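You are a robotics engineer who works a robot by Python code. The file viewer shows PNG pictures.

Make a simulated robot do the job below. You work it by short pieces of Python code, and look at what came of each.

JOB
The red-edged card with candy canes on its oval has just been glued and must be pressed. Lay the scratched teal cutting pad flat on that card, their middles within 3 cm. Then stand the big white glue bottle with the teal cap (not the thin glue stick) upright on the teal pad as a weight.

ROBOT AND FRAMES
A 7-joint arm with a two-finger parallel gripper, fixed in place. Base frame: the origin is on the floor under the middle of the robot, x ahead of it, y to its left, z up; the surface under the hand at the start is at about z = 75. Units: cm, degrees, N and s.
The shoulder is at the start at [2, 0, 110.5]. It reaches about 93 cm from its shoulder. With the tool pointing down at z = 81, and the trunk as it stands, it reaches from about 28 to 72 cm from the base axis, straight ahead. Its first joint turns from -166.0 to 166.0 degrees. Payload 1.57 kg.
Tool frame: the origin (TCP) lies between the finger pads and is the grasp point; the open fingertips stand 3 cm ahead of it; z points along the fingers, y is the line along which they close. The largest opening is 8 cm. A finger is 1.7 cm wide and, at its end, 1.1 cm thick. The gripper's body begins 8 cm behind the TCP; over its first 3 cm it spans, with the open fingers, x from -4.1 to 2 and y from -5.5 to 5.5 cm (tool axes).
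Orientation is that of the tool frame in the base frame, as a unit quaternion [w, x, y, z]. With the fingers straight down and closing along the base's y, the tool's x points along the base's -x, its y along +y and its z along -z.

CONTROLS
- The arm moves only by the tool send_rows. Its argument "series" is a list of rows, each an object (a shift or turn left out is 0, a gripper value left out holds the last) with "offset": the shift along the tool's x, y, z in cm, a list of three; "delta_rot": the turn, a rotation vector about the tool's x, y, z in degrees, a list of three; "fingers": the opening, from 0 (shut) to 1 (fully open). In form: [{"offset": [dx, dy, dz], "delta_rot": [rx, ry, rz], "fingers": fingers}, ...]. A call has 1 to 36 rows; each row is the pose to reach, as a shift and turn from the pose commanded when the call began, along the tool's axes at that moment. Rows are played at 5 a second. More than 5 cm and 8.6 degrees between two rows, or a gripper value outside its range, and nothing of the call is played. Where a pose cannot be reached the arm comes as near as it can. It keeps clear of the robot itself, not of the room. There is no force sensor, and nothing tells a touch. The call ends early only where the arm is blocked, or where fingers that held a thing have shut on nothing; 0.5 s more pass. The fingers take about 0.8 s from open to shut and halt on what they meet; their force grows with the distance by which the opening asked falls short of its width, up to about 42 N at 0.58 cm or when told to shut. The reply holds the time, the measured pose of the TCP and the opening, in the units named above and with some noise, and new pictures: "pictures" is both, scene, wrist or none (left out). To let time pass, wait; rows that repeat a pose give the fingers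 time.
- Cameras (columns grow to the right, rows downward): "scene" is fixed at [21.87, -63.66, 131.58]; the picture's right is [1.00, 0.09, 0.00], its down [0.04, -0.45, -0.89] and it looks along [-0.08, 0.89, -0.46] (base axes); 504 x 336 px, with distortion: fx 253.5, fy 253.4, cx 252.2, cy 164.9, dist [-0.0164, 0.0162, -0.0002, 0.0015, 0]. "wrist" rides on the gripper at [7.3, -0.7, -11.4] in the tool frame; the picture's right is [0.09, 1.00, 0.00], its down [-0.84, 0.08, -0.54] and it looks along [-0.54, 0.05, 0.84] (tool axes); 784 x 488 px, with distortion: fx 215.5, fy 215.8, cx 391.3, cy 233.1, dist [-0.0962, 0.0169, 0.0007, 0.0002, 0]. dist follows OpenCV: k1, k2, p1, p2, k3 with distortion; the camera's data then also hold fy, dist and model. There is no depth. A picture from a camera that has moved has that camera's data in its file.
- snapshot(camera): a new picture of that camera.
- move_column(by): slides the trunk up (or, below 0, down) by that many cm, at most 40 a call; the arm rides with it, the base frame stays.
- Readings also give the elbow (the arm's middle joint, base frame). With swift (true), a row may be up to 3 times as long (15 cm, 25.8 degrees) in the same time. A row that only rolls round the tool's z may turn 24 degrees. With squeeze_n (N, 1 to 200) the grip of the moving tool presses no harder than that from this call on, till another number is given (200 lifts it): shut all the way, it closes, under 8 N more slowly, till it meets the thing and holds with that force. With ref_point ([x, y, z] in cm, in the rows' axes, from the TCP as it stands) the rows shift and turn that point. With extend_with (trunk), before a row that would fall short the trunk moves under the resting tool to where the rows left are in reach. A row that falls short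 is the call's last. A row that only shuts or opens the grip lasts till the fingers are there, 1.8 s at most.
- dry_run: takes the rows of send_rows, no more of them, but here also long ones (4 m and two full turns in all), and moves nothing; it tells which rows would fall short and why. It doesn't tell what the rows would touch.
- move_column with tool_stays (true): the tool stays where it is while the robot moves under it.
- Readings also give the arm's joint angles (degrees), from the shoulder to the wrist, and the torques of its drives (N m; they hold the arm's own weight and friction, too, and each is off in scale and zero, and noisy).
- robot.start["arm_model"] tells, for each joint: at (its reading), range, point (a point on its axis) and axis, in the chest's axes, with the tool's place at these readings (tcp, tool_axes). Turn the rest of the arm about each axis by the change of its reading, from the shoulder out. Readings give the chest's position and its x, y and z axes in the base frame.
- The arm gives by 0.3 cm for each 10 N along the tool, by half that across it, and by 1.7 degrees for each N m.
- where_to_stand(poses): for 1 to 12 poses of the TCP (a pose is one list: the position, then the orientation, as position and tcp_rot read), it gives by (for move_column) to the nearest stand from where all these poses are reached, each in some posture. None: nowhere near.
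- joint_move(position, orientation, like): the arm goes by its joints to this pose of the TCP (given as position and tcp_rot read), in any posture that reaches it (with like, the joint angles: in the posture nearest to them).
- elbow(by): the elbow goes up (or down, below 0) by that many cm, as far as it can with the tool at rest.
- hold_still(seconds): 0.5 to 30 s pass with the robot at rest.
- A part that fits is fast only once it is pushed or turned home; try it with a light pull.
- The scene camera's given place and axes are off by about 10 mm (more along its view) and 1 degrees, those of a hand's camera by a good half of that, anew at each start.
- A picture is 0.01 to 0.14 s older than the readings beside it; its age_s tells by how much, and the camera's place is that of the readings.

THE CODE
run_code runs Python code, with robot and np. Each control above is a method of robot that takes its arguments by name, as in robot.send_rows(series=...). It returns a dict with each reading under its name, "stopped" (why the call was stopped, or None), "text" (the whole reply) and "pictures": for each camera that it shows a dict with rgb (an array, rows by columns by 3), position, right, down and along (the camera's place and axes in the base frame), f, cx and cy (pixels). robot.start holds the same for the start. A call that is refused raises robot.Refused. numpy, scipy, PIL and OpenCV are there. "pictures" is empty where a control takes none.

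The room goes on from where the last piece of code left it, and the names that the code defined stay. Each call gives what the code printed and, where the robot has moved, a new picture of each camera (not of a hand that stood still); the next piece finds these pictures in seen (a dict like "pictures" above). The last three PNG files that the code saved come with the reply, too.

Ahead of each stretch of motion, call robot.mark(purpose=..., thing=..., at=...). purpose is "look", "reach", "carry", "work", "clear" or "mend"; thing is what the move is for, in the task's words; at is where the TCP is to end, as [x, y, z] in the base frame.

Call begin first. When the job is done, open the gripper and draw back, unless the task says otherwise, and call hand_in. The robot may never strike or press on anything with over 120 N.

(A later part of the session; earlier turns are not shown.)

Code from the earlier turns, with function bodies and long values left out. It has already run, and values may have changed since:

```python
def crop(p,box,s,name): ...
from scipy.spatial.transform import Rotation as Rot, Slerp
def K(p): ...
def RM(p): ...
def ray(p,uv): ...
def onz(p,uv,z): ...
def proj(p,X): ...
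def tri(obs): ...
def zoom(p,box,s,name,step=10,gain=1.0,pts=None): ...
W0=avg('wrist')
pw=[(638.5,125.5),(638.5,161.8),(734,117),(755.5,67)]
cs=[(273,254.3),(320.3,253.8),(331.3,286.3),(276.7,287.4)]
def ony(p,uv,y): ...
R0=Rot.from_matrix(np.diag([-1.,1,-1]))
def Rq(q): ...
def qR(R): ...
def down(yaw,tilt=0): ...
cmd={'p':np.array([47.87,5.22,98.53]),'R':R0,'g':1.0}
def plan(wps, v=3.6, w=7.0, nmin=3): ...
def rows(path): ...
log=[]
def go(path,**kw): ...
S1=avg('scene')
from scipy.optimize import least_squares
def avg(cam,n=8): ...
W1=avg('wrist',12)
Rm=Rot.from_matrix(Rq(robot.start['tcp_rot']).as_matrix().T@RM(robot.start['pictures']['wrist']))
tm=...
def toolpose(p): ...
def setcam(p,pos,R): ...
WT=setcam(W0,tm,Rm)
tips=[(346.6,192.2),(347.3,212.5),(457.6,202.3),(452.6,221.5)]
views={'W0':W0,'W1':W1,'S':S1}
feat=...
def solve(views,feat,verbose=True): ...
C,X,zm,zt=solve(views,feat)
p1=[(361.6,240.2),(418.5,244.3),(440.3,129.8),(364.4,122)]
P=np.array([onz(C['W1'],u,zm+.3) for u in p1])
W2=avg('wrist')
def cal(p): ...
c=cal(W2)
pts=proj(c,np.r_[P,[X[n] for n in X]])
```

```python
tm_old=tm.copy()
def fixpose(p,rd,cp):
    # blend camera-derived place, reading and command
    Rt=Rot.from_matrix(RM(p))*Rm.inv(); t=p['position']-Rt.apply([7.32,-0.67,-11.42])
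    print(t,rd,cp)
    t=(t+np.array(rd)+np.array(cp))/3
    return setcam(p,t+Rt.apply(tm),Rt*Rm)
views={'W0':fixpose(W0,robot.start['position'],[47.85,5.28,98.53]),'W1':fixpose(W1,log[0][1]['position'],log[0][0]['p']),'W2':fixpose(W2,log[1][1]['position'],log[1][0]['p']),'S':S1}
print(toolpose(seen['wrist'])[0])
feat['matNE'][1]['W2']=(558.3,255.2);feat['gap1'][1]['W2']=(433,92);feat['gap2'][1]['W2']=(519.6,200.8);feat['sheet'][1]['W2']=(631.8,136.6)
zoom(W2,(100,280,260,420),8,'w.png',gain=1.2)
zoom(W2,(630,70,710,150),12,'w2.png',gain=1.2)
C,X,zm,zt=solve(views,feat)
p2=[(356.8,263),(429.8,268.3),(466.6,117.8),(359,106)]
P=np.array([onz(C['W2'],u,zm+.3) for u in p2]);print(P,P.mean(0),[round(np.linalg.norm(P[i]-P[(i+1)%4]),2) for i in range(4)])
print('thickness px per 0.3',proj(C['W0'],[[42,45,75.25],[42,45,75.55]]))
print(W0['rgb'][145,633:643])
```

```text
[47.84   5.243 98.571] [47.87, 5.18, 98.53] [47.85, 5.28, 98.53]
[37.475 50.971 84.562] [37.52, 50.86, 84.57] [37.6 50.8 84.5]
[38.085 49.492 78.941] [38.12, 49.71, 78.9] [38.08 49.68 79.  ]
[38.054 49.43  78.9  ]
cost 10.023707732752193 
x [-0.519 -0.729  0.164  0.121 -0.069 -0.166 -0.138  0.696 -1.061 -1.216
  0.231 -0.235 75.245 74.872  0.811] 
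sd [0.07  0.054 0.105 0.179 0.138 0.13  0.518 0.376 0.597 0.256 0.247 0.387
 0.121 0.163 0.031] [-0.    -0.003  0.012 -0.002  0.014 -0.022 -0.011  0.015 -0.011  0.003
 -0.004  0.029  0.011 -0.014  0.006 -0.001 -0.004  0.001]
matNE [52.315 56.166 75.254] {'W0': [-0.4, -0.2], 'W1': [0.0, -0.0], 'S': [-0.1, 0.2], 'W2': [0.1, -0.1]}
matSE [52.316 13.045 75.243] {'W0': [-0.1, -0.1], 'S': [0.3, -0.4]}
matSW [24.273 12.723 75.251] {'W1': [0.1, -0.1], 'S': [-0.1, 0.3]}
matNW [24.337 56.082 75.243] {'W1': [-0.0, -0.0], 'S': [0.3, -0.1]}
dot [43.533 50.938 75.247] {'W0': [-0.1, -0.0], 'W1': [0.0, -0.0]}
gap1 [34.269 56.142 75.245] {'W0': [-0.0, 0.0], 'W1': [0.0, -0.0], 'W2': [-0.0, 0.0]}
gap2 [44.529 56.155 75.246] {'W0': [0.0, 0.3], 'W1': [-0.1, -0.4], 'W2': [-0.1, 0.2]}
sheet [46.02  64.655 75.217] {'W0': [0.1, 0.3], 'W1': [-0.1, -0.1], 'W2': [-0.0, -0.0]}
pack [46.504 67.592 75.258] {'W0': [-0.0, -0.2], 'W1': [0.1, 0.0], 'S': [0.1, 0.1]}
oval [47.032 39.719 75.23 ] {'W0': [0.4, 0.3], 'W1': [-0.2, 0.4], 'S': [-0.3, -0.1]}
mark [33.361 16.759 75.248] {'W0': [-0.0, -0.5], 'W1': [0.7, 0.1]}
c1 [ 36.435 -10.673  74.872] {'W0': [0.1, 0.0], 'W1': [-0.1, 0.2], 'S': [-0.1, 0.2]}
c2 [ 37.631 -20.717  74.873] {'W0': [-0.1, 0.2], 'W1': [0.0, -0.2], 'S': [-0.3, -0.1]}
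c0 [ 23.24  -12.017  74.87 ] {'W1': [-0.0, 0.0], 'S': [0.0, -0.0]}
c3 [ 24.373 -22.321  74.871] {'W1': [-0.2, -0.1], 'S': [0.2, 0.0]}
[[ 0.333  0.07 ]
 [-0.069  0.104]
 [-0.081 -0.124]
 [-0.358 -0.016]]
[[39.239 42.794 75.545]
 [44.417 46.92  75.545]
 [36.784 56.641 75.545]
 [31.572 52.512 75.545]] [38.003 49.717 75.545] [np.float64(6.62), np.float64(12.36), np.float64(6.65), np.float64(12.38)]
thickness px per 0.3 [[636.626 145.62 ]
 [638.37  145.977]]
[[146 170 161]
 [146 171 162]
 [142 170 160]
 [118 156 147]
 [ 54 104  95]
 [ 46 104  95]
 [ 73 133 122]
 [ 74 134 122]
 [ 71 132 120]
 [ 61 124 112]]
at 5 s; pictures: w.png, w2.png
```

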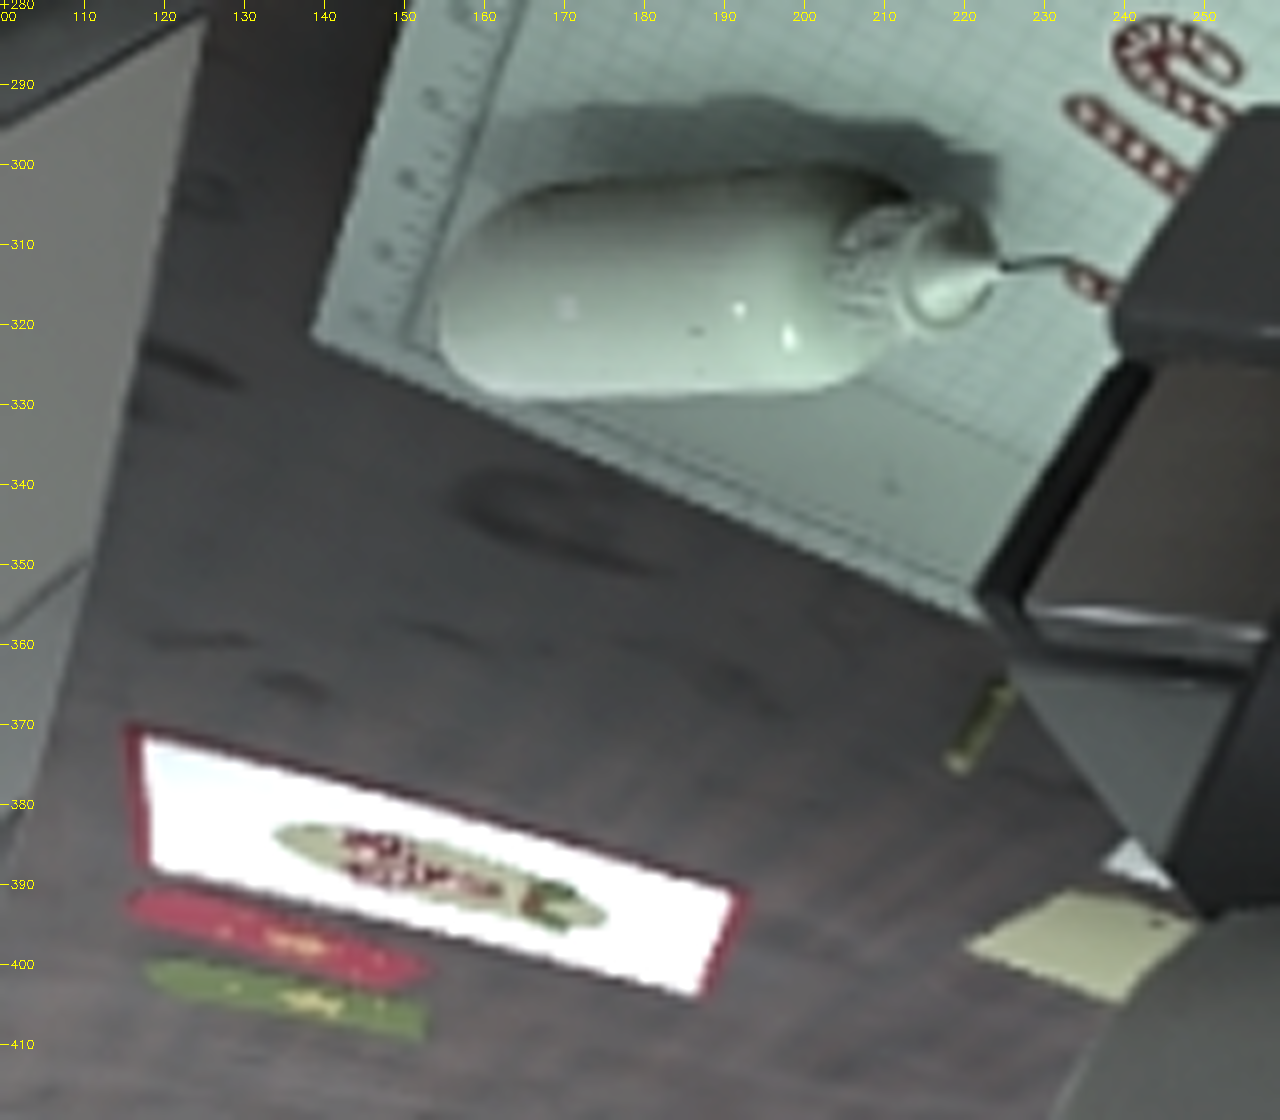

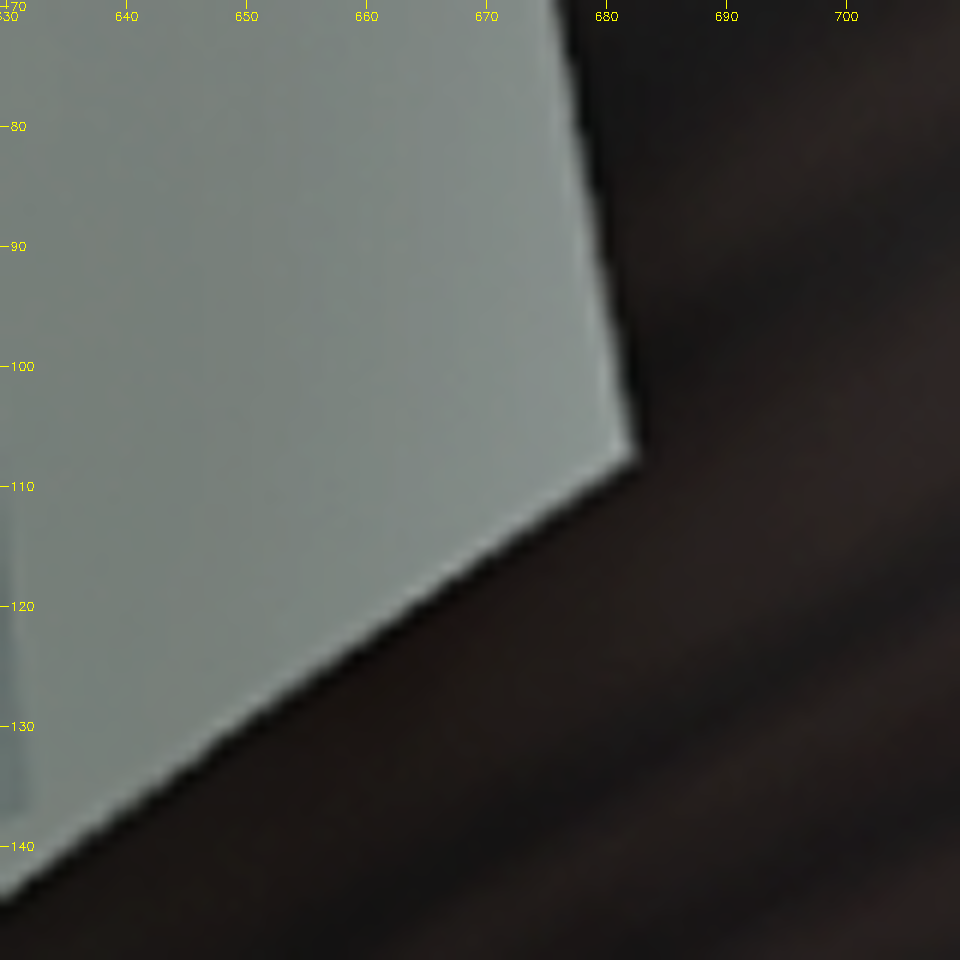

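```python
robot.mark(purpose='reach',thing='teal cutting pad',at=[38.03,49.72,78.35])
Rg=down(-51.6)*Rot.from_euler('x',-0.3,degrees=True)
pg=np.array([38.03,49.72,78.35])
path=plan([(pg,Rg,1)],nmin=2)
path+=[(pg,Rg,1.0),(pg,Rg,0.0)]
r=go(path,squeeze_n=20)
W3=avg('wrist')
zoom(W3,(310,90,490,285),7,'w.png',gain=1.2)
```

```text
clock: 7.4
position: [38.11, 49.76, 78.57]
tcp_rot: [0.0, 0.437, 0.9, 0.002]
gripper_width: 6.55
joint angles: [-62.1, 67.2, -14.9, 67.0, 18.7, 47.9, 95.2]
joint torques: [-0.1, -15.61, -1.56, -4.06, 0.06, -0.28, 0.07]
elbow: [19.18, 30.14, 121.35]
joints allow a turn about the tool's z of: [90.0, -310.0]
trunk travel left (down, up): [-28.5, 19.5]
chest position: [-0.05, 0.03, 110.54]
chest axes: [[1.0, 0.0, 0.0002], [0.0, 1.0, 0.0003], [-0.0002, -0.0003, 1.0]]
commanded [38.03 49.72 78.35] stopped None
at 7 s; pictures: scene, wrist, w.png
```

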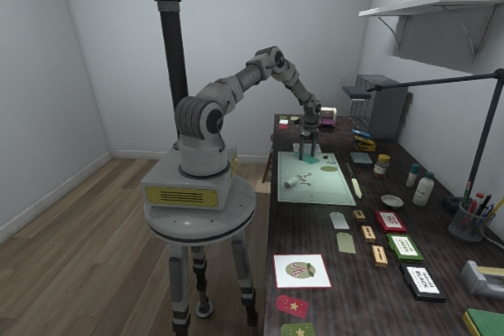

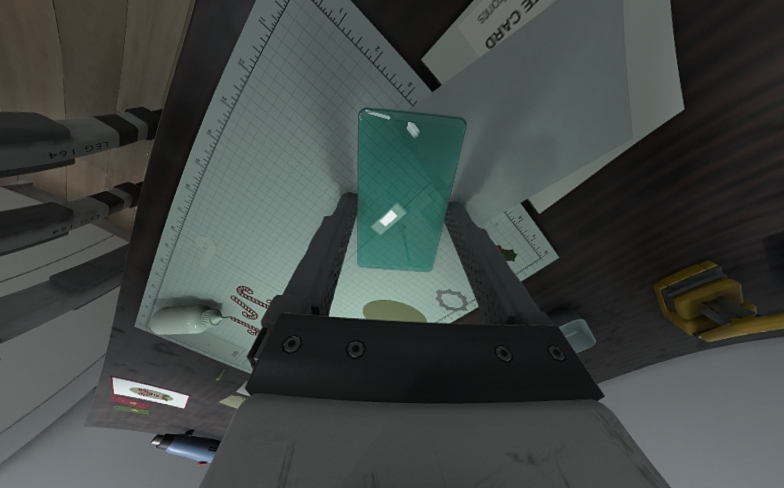

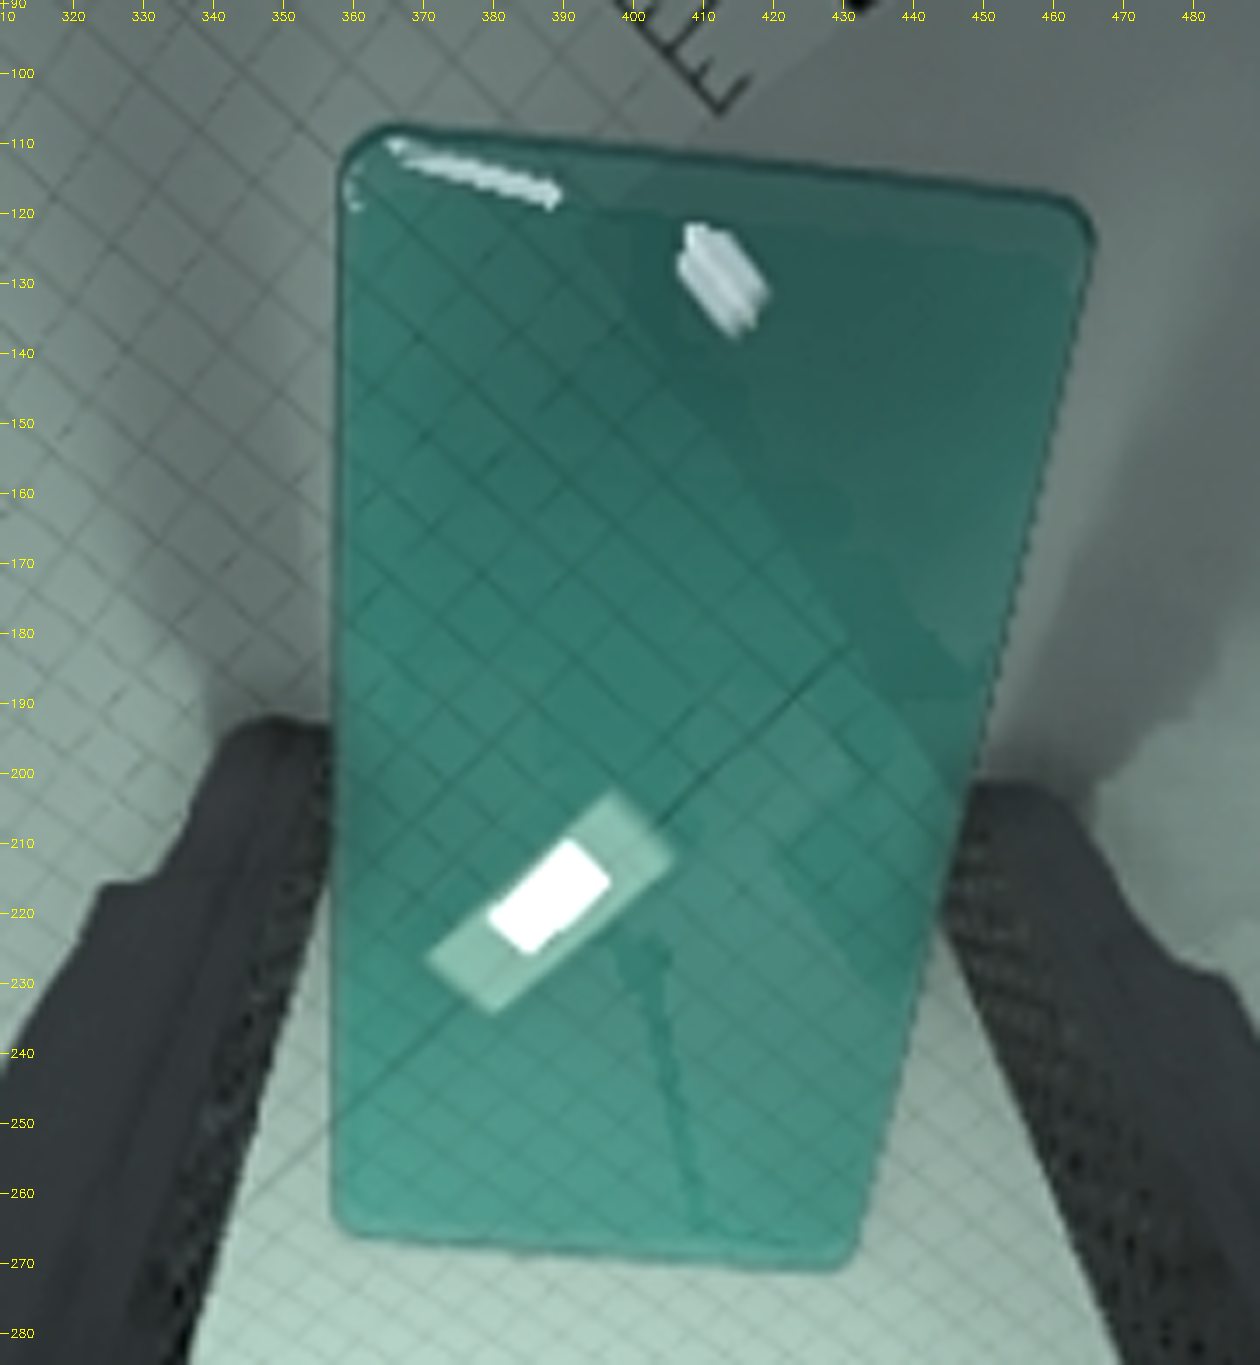

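```python
cc=np.mean([X[k] for k in('c0','c1','c2','c3')],0);print(cc)
robot.mark(purpose='carry',thing='teal cutting pad',at=[30.4,-16.4,78.2])
path=plan([((38.0,49.6,81),down(-51.6),0),((36.5,43,85),down(-46),0),((34,25,86),down(-29),0),((32,-5,85),down(-1),0),((30.42,-16.43,81.5),down(6.5),0)],v=3.4)
for p,R,g in path: print(p,(R*R0.inv()).as_rotvec(degrees=True))
d=robot.dry_run(series=rows(path))['text'];print(d)
if 'every row' in d:
    r=go(path)
    W4=avg('wrist');S4=avg('scene')
    zoom(W4,(250,60,560,320),4.5,'w.png',gain=1.0)
    zoom(S4,(220,150,380,336),6,'s.png',gain=1.0)
```

```text
[ 30.42  -16.432  74.871]
[38.021 49.685 79.809] [  0.14   -0.068 -51.6  ]
[37.9   49.201 81.931] [  0.     0.   -50.66]
[37.22  46.376 83.962] [  0.      0.    -48.301]
[36.487 42.928 85.009] [  0.      0.    -45.925]
[35.953 39.851 85.34 ] [  0.      0.    -42.832]
[35.44  36.619 85.604] [  0.      0.    -39.739]
[34.96  33.289 85.8  ] [  0.      0.    -36.647]
[34.527 29.918 85.929] [  0.      0.    -33.554]
[34.153 26.563 85.993] [  0.      0.    -30.461]
[33.846 23.263 85.997] [  0.      0.    -27.375]
[33.592 19.952 85.972] [  0.      0.    -24.293]
[33.375 16.626 85.924] [  0.      0.    -21.211]
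[33.183 13.293 85.851] [  0.      0.    -18.129]
[33.004  9.96  85.755] [  0.      0.    -15.048]
[32.825  6.636 85.633] [  0.      0.    -11.966]
[32.633  3.329 85.487] [ 0.     0.    -8.884]
[32.416  0.047 85.316] [ 0.     0.    -5.802]
[32.163 -3.203 85.12 ] [ 0.     0.    -2.721]
[31.855 -6.412 84.839] [ 0.    0.   -0.09]
[31.463 -9.577 84.087] [0.    0.    1.969]
[ 31.007 -12.707  82.98 ] [0.    0.    4.029]
[ 30.618 -15.192  81.99 ] [0.    0.    5.676]
[ 30.42 -16.43  81.5 ] [0.  0.  6.5]
every row is in reach
clock: 12.5
position: [30.43, -16.43, 81.46]
tcp_rot: [0.001, -0.057, 0.998, -0.002]
gripper_width: 6.55
joint angles: [33.6, 37.2, 4.0, 134.6, -17.9, 8.4, -19.2]
joint torques: [-0.22, -11.01, -0.61, -2.11, -0.06, 0.21, -0.03]
elbow: [22.38, -13.64, 137.16]
joints allow a turn about the tool's z of: [280.0, -200.0]
trunk travel left (down, up): [-28.5, 19.5]
chest position: [-0.03, 0.05, 110.55]
chest axes: [[1.0, 0.0, 0.0], [0.0, 1.0, -0.0001], [0.0, 0.0001, 1.0]]
commanded [ 30.42 -16.43  81.5 ] stopped None
at 12 s; pictures: scene, wrist, w.png, s.png
```

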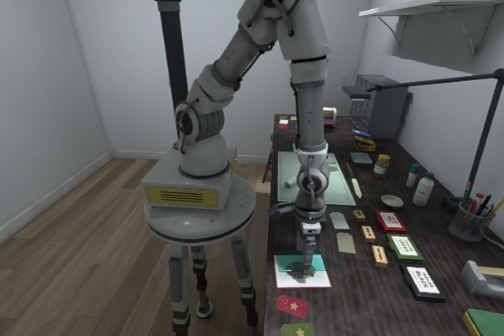

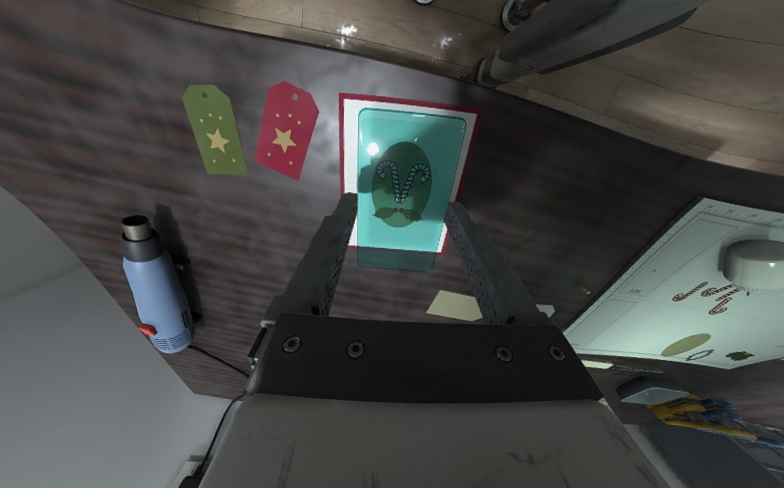

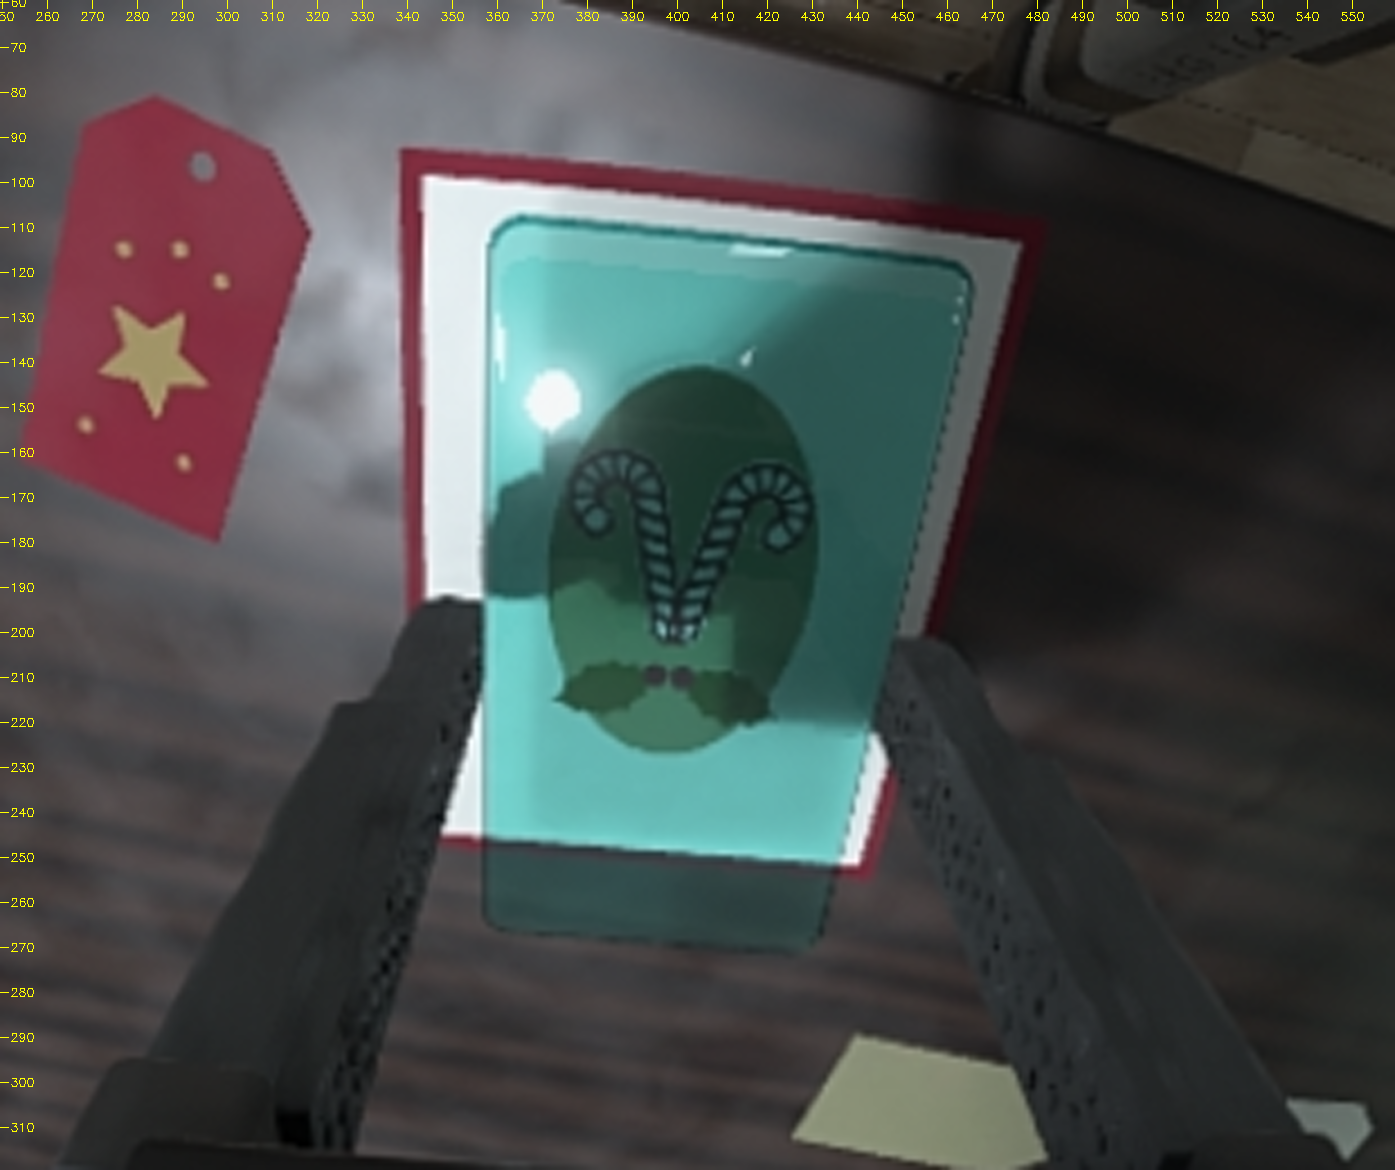

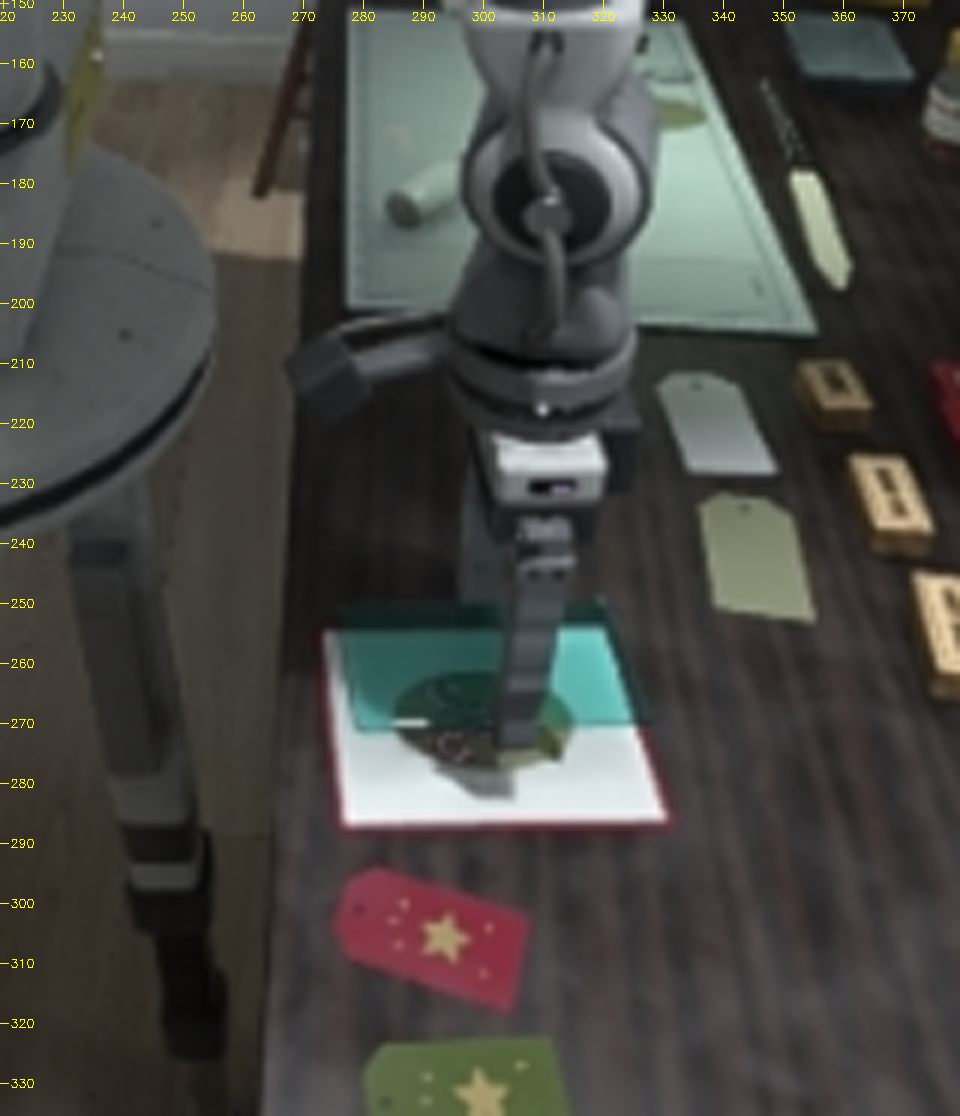

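```python
views['W4']=fixpose(W4,log[3][1]['position'],log[3][0]['p'])
feat['c3'][1]['W4']=(343.3,98.3);feat['c0'][1]['W4']=(477,113.2);feat['c1'][1]['W4']=(440.4,252)
feat['c0'][1]['W2']=(117.3,371.3);feat['c1'][1]['W2']=(191.5,391.3);feat['c2'][1]['W2']=(186.8,404);feat['c3'][1]['W2']=(118.6,388)
feat['matSW'][1]['W2']=(138.2,321.8);feat['pack'][1]['W2']=(683,107.7);feat['mark'][1]['W2']=(211,340.3)
C,X,zm,zt=solve(views,feat)
cc=np.mean([X[k] for k in('c0','c1','c2','c3')],0);print(cc)
print(proj(C['W4'],[X['matSW'],X['matSE']]))
Sc=C['S'];Wc=C['W0']
print('bottle',onz(Sc,(418.7,201.3),zt),onz(Wc,(437,284),zt),onz(Wc,(437,276.3),zt), onz(Wc,(427,285),zt),onz(Wc,(446.7,283),zt))
print('stick',onz(Sc,(409,184),zt),onz(Wc,(485,292),zt))
print('bowl',tri([(Sc,(391.7,200.4)),(Wc,(437.4,249.4))]))
print('cap top',[ony(Sc,(429.5,173.7),y) for y in (17,17.5,18)])
print('lamp base',onz(Sc,(455,205),76),onz(Wc,(419,305),75), onz(Sc,(467,199),79))
print('pen cup',onz(Sc,(464,233),75),onz(Wc,(368,298),75))
for uv in [(501,73),(378,87.5),(366,90),(342,87),(355,86),(351,94),(370,94),(351,99)]:
    print(uv,[ony(Sc,uv,y).round(1).tolist() for y in (10,15,20,25,30,35,40)])
# lamp head by its mirror image in the pad
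for nm,wuv,suv in [('near',(370,216),(351,98)),('near2',(377.5,223),(370,98)),('far',(392.5,194.5),(342,89))]:
    c=C['W1'];h=onz(c,wuv,zm+.35);d=ray(c,wuv)*[1,1,-1]
    print(nm,[ (h+d*(z-h[2])/d[2]).round(1).tolist() for z in (108,111,114)])
zoom(W4,(540,180,784,440),5,'w.png',gain=1.8)
```

```text
[ 30.413 -16.461  81.626] [30.43, -16.43, 81.46] [ 30.42 -16.43  81.5 ]
cost 13.509667169672062 
x [-0.536 -0.751  0.152  0.193  0.002 -0.105 -0.123  0.707 -1.242 -1.13
  0.233 -0.215 75.266 74.807  0.811] 
sd [0.065 0.046 0.103 0.13  0.096 0.092 0.43  0.259 0.56  0.244 0.22  0.348
 0.108 0.121 0.031] [ 0.007 -0.002 -0.015 -0.041 -0.011 -0.027 -0.017  0.015  0.015 -0.032
  0.011  0.042  0.015 -0.012 -0.019  0.086 -0.033  0.002 -0.005 -0.004
  0.028  0.003  0.002 -0.012]
matNE [52.317 56.172 75.274] {'W0': [-0.3, -0.2], 'W1': [-0.0, -0.0], 'S': [-0.1, 0.2], 'W2': [0.1, -0.1]}
matSE [52.29  13.044 75.263] {'W0': [-0.1, -0.1], 'S': [0.3, -0.5]}
matSW [24.262 12.777 75.27 ] {'W1': [-0.1, -0.0], 'S': [-0.1, 0.1], 'W2': [0.1, -0.0]}
matNW [24.321 56.09  75.264] {'W1': [-0.0, -0.0], 'S': [0.3, -0.1]}
dot [43.531 50.944 75.267] {'W0': [-0.1, -0.1], 'W1': [0.0, -0.0]}
gap1 [34.266 56.151 75.27 ] {'W0': [-0.1, -0.0], 'W1': [0.1, 0.0], 'W2': [-0.0, -0.1]}
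gap2 [44.526 56.162 75.266] {'W0': [0.0, 0.3], 'W1': [-0.1, -0.4], 'W2': [-0.0, 0.2]}
sheet [46.03  64.669 75.248] {'W0': [0.1, 0.3], 'W1': [-0.1, -0.0], 'W2': [-0.0, -0.1]}
pack [46.51  67.629 75.274] {'W0': [-0.0, -0.2], 'W1': [0.1, -0.1], 'S': [0.1, 0.1], 'W2': [0.0, 0.1]}
oval [47.025 39.724 75.249] {'W0': [0.4, 0.2], 'W1': [-0.2, 0.4], 'S': [-0.3, -0.1]}
mark [33.366 16.776 75.268] {'W0': [-0.0, -0.4], 'W1': [0.7, 0.3], 'W2': [-0.1, -0.2]}
c1 [ 36.404 -10.67   74.8  ] {'W0': [0.2, -0.0], 'W1': [-0.2, 0.1], 'S': [-0.1, 0.4], 'W4': [0.0, 0.2], 'W2': [-0.1, 0.2]}
c2 [ 37.609 -20.71   74.81 ] {'W0': [-0.1, 0.2], 'W1': [-0.1, -0.2], 'S': [-0.2, -0.0], 'W2': [-0.0, -0.1]}
c0 [ 23.233 -12.129  74.8  ] {'W1': [-0.1, 0.2], 'S': [0.0, 0.4], 'W4': [0.1, 0.1], 'W2': [-0.2, 0.1]}
c3 [ 24.384 -22.138  74.815] {'W1': [-0.0, -0.2], 'S': [0.3, -0.5], 'W4': [-0.1, -0.2], 'W2': [0.3, -0.2]}
[[ 0.36   0.118]
 [-0.043  0.158]
 [-0.101 -0.171]
 [-0.36  -0.062]]
[ 30.408 -16.412  74.806]
[[701.334 197.353]
 [542.146 350.572]]
bottle [76.175 18.105 74.807] [76.215 17.58  74.807] [73.825 17.065 74.807] [76.724 15.336 74.807] [75.718 19.753 74.807]
stick [77.992 30.173 74.807] [78.034 29.864 74.807]
bowl (array([64.949, 14.91 , 76.767]), [array([ 0.1, -0.1]), array([ 0. , -0.3])])
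cap top [array([75.446, 17.   , 87.165]), array([75.782, 17.5  , 86.895]), array([76.117, 18.   , 86.625])]
lamp base [86.697 15.334 76.   ] [83.641 14.607 75.   ] [89.307 15.033 79.   ]
pen cup [81.905  1.961 75.   ] [82.21  1.96 75.  ]
(501, 73) [[78.1, 10.0, 120.8], [81.9, 15.0, 120.1], [85.8, 20.0, 119.4], [89.6, 25.0, 118.8], [93.5, 30.0, 118.1], [97.3, 35.0, 117.5], [101.2, 40.0, 116.8]]
(378, 87.5) [[49.3, 10.0, 116.7], [51.2, 15.0, 115.7], [53.1, 20.0, 114.8], [54.9, 25.0, 113.8], [56.8, 30.0, 112.9], [58.7, 35.0, 112.0], [60.6, 40.0, 111.0]]
(366, 90) [[46.3, 10.0, 115.9], [48.0, 15.0, 114.9], [49.7, 20.0, 113.9], [51.3, 25.0, 113.0], [53.0, 30.0, 112.0], [54.7, 35.0, 111.0], [56.4, 40.0, 110.0]]
(342, 87) [[39.8, 10.0, 116.6], [41.0, 15.0, 115.6], [42.3, 20.0, 114.7], [43.5, 25.0, 113.7], [44.7, 30.0, 112.8], [46.0, 35.0, 111.8], [47.2, 40.0, 110.9]]
(355, 86) [[43.2, 10.0, 116.9], [44.6, 15.0, 116.0], [46.1, 20.0, 115.1], [47.6, 25.0, 114.1], [49.1, 30.0, 113.2], [50.5, 35.0, 112.3], [52.0, 40.0, 111.4]]
(351, 94) [[42.5, 10.0, 114.7], [43.9, 15.0, 113.7], [45.4, 20.0, 112.6], [46.8, 25.0, 111.5], [48.2, 30.0, 110.5], [49.6, 35.0, 109.4], [51.1, 40.0, 108.3]]
(370, 94) [[47.6, 10.0, 114.9], [49.3, 15.0, 113.8], [51.1, 20.0, 112.8], [52.9, 25.0, 111.7], [54.7, 30.0, 110.6], [56.4, 35.0, 109.6], [58.2, 40.0, 108.5]]
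(351, 99) [[42.8, 10.0, 113.4], [44.2, 15.0, 112.2], [45.7, 20.0, 111.0], [47.1, 25.0, 109.9], [48.5, 30.0, 108.7], [50.0, 35.0, 107.6], [51.4, 40.0, 106.4]]
near [[47.0, 30.6, 108.0], [47.9, 29.1, 111.0], [48.7, 27.7, 114.0]]
near2 [[50.0, 30.3, 108.0], [51.0, 28.9, 111.0], [52.0, 27.5, 114.0]]
far [[47.2, 39.5, 108.0], [48.0, 38.6, 111.0], [48.8, 37.6, 114.0]]
at 12 s; pictures: w.png
```

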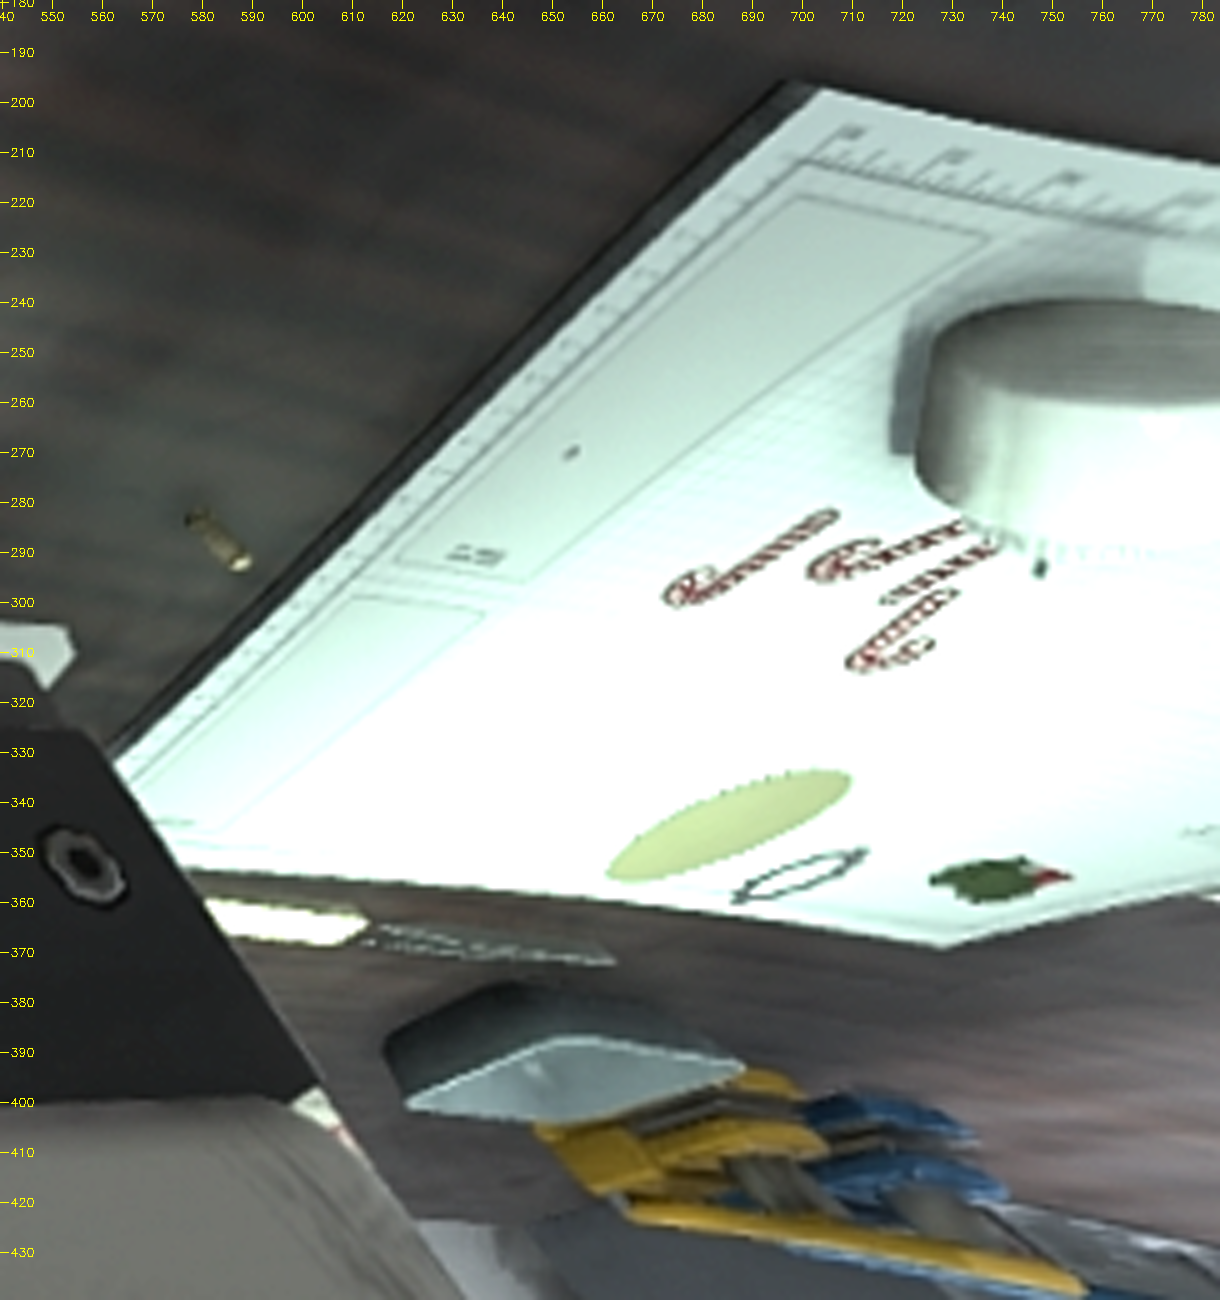

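```python
robot.mark(purpose='carry',thing='teal cutting pad',at=[30.4,-16.4,78.15])
pp=np.array([30.42,-16.41,78.17]);Rp=down(6.5)
path=[(np.array([30.42,-16.42,z]),Rp,0.0) for z in (80.7,79.6,78.8,78.35)]+[(pp,Rp,0.0)]
r=go(path)
print(rows([(pp,Rp,1.0)]))
if r['stopped'] is None and r['position'][2]<78.5:
    robot.mark(purpose='clear',thing='teal cutting pad',at=pp.tolist())
    r=go([(pp,Rp,1.0)])
W5=avg('wrist')
zoom(W5,(280,50,540,320),5,'w.png')
```

```text
clock: 13.8
position: [30.45, -16.37, 78.25]
tcp_rot: [0.002, -0.057, 0.998, -0.002]
gripper_width: 6.55
joint angles: [31.1, 43.2, 1.4, 133.2, -18.1, 3.5, -18.5]
joint torques: [-0.58, -11.19, -0.72, -1.47, 0.04, 0.11, 0.03]
elbow: [25.13, -14.14, 134.39]
joints allow a turn about the tool's z of: [280.0, -210.0]
trunk travel left (down, up): [-28.5, 19.5]
chest position: [-0.03, 0.05, 110.55]
chest axes: [[1.0, 0.0, 0.0], [0.0, 1.0, 0.0], [0.0, 0.0, 1.0]]
commanded [ 30.42 -16.41  78.17] stopped None
[{'offset': [0.0, 0.0, 0.0], 'delta_rot': [0.0, 0.0, 0.0], 'fingers': 1.0}]
clock: 14.4
position: [30.4, -16.49, 78.26]
tcp_rot: [0.0, -0.056, 0.998, 0.0]
gripper_width: 7.99
joint angles: [31.8, 43.2, 1.9, 133.0, -18.3, 3.9, -18.7]
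joint torques: [-0.6, -11.3, -0.3, -1.0, -0.02, 0.04, 0.11]
elbow: [25.21, -14.19, 134.61]
joints allow a turn about the tool's z of: [280.0, -210.0]
trunk travel left (down, up): [-28.5, 19.5]
chest position: [-0.03, 0.04, 110.55]
chest axes: [[1.0, 0.0, 0.0], [0.0, 1.0, 0.0001], [0.0, -0.0001, 1.0]]
commanded [ 30.42 -16.41  78.17] stopped None
at 14 s; pictures: scene, wrist, w.png
```

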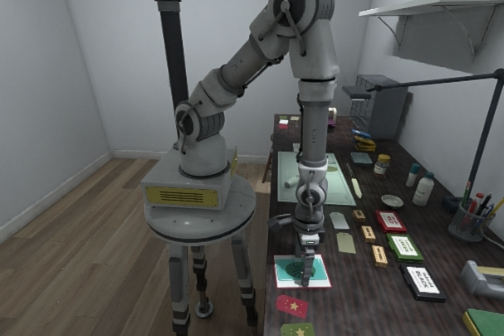

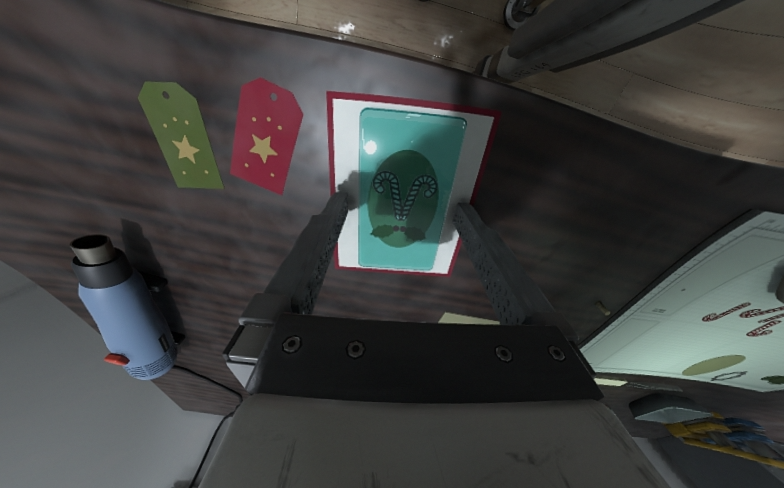

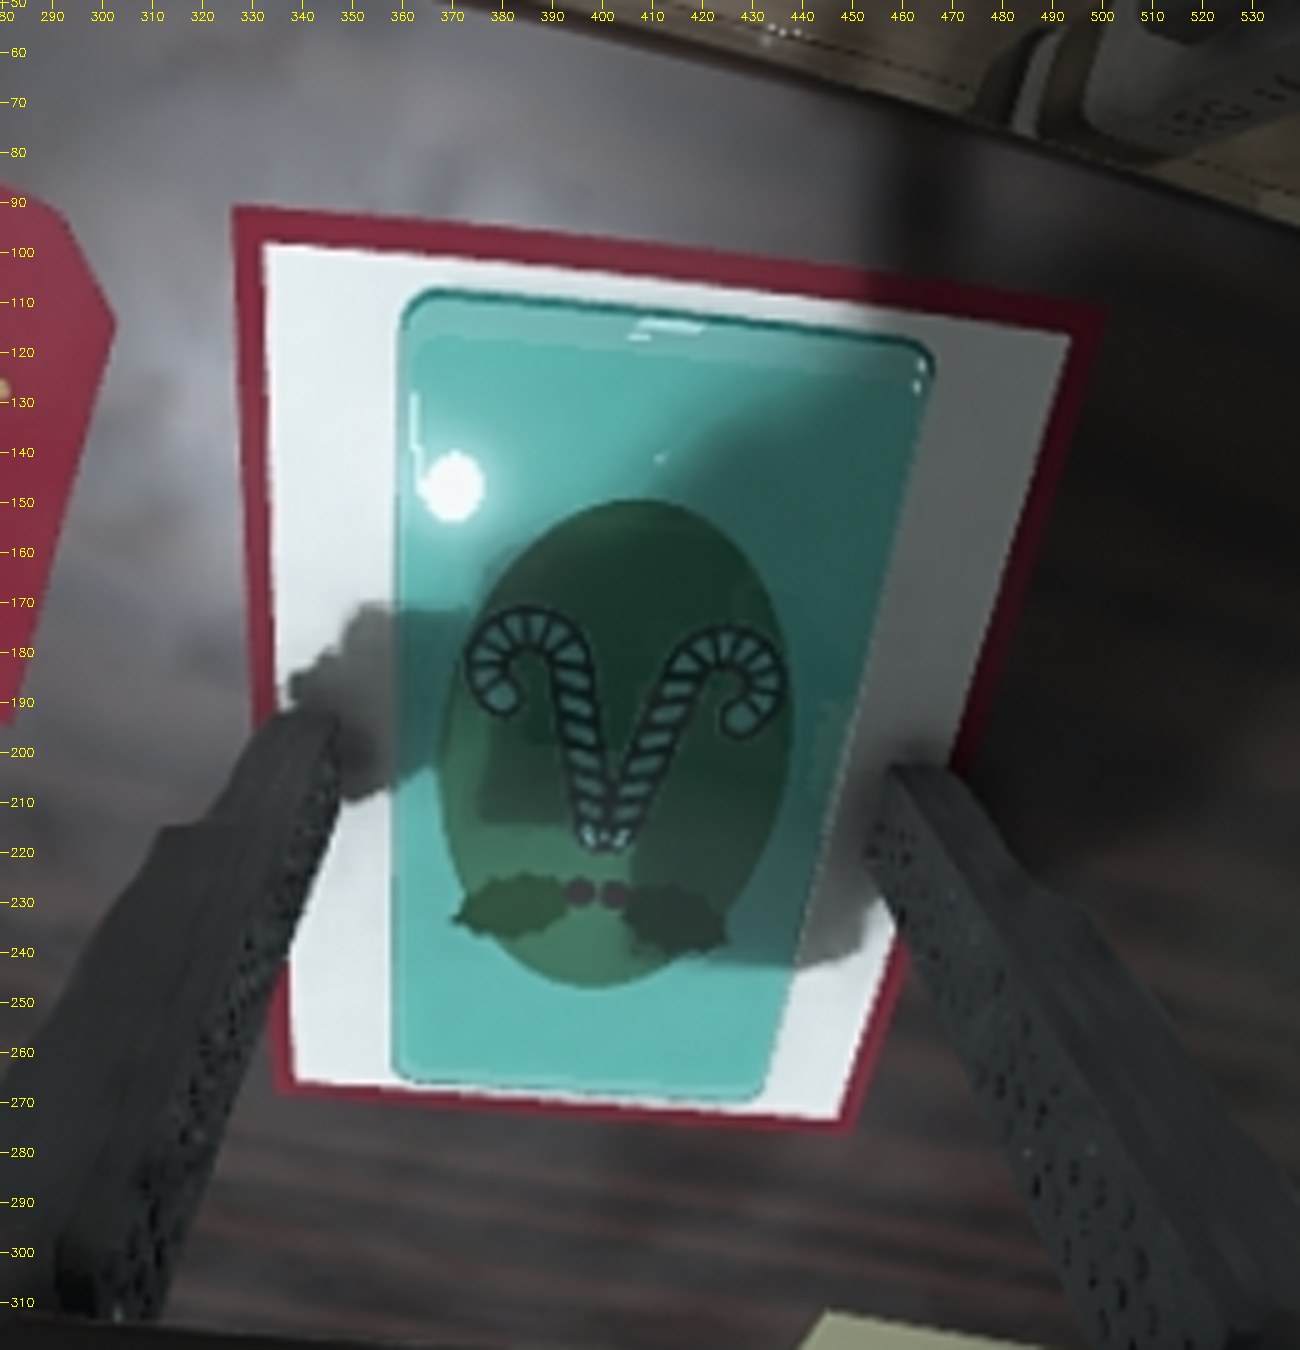

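```python
B=np.array([76.2,17.7,81.3])
def trip(tilt,y0,y1):
    Rb=down(y0,tilt);zt_=Rb.apply([0,0,1])
    return [(np.array([30.6,-16.3,82]),down(6.5),1),(np.array([40,-9,87]),down(8,tilt*.3),1),(np.array([56,7,89]),down(y0,tilt*.75),1),(B-9*zt_,Rb,1),(B,Rb,1),(B+[-.5,0,4],Rb,1),
      (np.array([68,13,87]),down(y0+(y1-y0)*.15,tilt),1),(np.array([55,3,87]),down(y0+(y1-y0)*.5,tilt),1),(np.array([42,-7,86.5]),down(y0+(y1-y0)*.8,tilt),1),(np.array([30.4,-16.4,85]),down(y1,tilt),1),(np.array([30.4,-16.4,81.7]),down(y1,tilt),1),
      (np.array([30.4,-16.4,89]),down(y1,tilt),1),(np.array([30.4,-16.4,98]),down(y1,tilt),1)]
for tilt in (24,27,30,33):
    for y0,y1 in ((14,14),(14,35),(14,50),(14,65)):
        print(tilt,y0,y1,robot.dry_run(series=rows(trip(tilt,y0,y1)))['text'][:330])
```

```text
24 14 14 every row is in reach
24 14 35 every row is in reach
24 14 50 every row is in reach
24 14 65 every row is in reach
27 14 14 every row is in reach
27 14 35 every row is in reach
27 14 50 every row is in reach
27 14 65 every row is in reach
30 14 14 would fall short: row 12, 13 (row 12: joint 4 at its end (1 is at the shoulder); short by 3.5 cm and 0.0 degrees; another posture of the arm reaches the last pose; with extend_with the robot looks for a place from which the rows are in reach)
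30 14 35 every row is in reach
30 14 50 every row is in reach
30 14 65 every row is in reach
33 14 14 would fall short: row 10, 12, 13 (row 10: joint 4 at its end (1 is at the shoulder); short by 3.0 cm and 0.0 degrees; the last pose is in reach with the trunk moved by -5.0 cm; with extend_with the robot looks for a place from which the rows are in reach)
33 14 35 every row is in reach
33 14 50 every row is in reach
33 14 65 every row is in reach
at 14 s; pictures: scene, wrist
```

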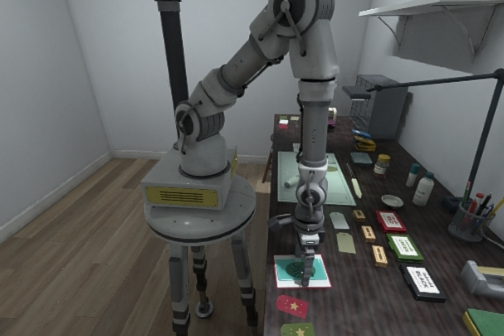

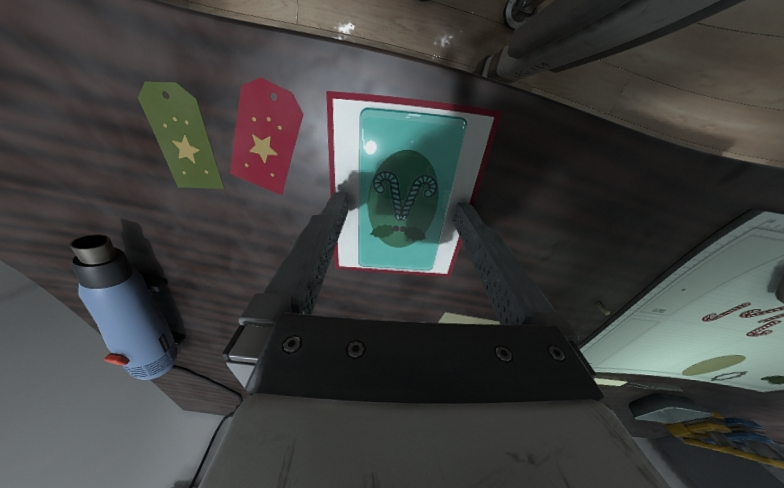

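```python
Rb=down(14,30)
robot.mark(purpose='reach',thing='big white glue bottle with the teal cap',at=B.tolist())
path=plan([((30.5,-16.38,81),down(6.5),1),((37,-12,86),down(8,6),1),((55,5,87.5),down(12,22),1),((69,15.9,85.5),Rb,1)],v=3.6)
for p,R,g in path: print(p,p-22.5*R.apply([0,0,1]))
d=robot.dry_run(series=rows(path))['text'];print(d)
if 'every row' in d:
    r=go(path)
    W6=avg('wrist');S6=avg('scene')
    zoom(W6,(270,130,560,340),5,'w.png',gain=1.2)
    zoom(S6,(252,40,504,336),4,'s.png',step=20,gain=1.2)
```

```text
[ 30.444 -16.401  79.723] [ 30.444 -16.401 102.223]
[ 30.833 -16.182  82.058] [ 30.471 -16.229 104.555]
[ 33.281 -14.601  84.416] [ 32.027 -14.769 106.88 ]
[ 36.437 -12.421  85.872] [ 34.294 -12.72  108.267]
[ 38.999 -10.374  86.327] [ 35.976 -10.846 108.618]
[41.533 -8.083 86.681] [ 37.639  -8.743 108.832]
[44.079 -5.604 86.97 ] [ 39.322  -6.46  108.945]
[46.644 -3.017 87.195] [ 41.034  -4.077 108.959]
[49.234 -0.403 87.358] [ 42.782  -1.674 108.875]
[51.855  2.157 87.459] [ 44.573   0.668 108.695]
[54.514  4.581 87.499] [ 46.416   2.87  108.421]
[57.216  6.859 87.431] [ 48.521   4.952 108.095]
[59.961  9.085 87.178] [ 50.724   6.987 107.586]
[62.747 11.264 86.771] [ 52.975   8.973 106.908]
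[65.57  13.397 86.244] [ 55.272  10.912 106.094]
[67.852 15.073 85.758] [ 57.14   12.43  105.368]
[69.  15.9 85.5] [ 58.084  13.178 104.986]
every row is in reach
clock: 18.2
position: [68.95, 15.83, 85.37]
tcp_rot: [0.255, -0.119, 0.959, 0.032]
gripper_width: 7.99
joint angles: [-11.6, 56.7, 2.6, 80.4, -6.2, 13.3, 4.0]
joint torques: [-0.7, -17.23, -0.19, -5.24, 0.02, -0.37, 0.04]
elbow: [33.31, 6.75, 127.64]
joints allow a turn about the tool's z of: [220.0, -220.0]
trunk travel left (down, up): [-28.5, 19.5]
chest position: [-0.02, 0.04, 110.55]
chest axes: [[1.0, 0.0, -0.0001], [0.0, 1.0, 0.0001], [0.0001, -0.0001, 1.0]]
commanded [69.  15.9 85.5] stopped None
at 18 s; pictures: scene, wrist, w.png, s.png
```

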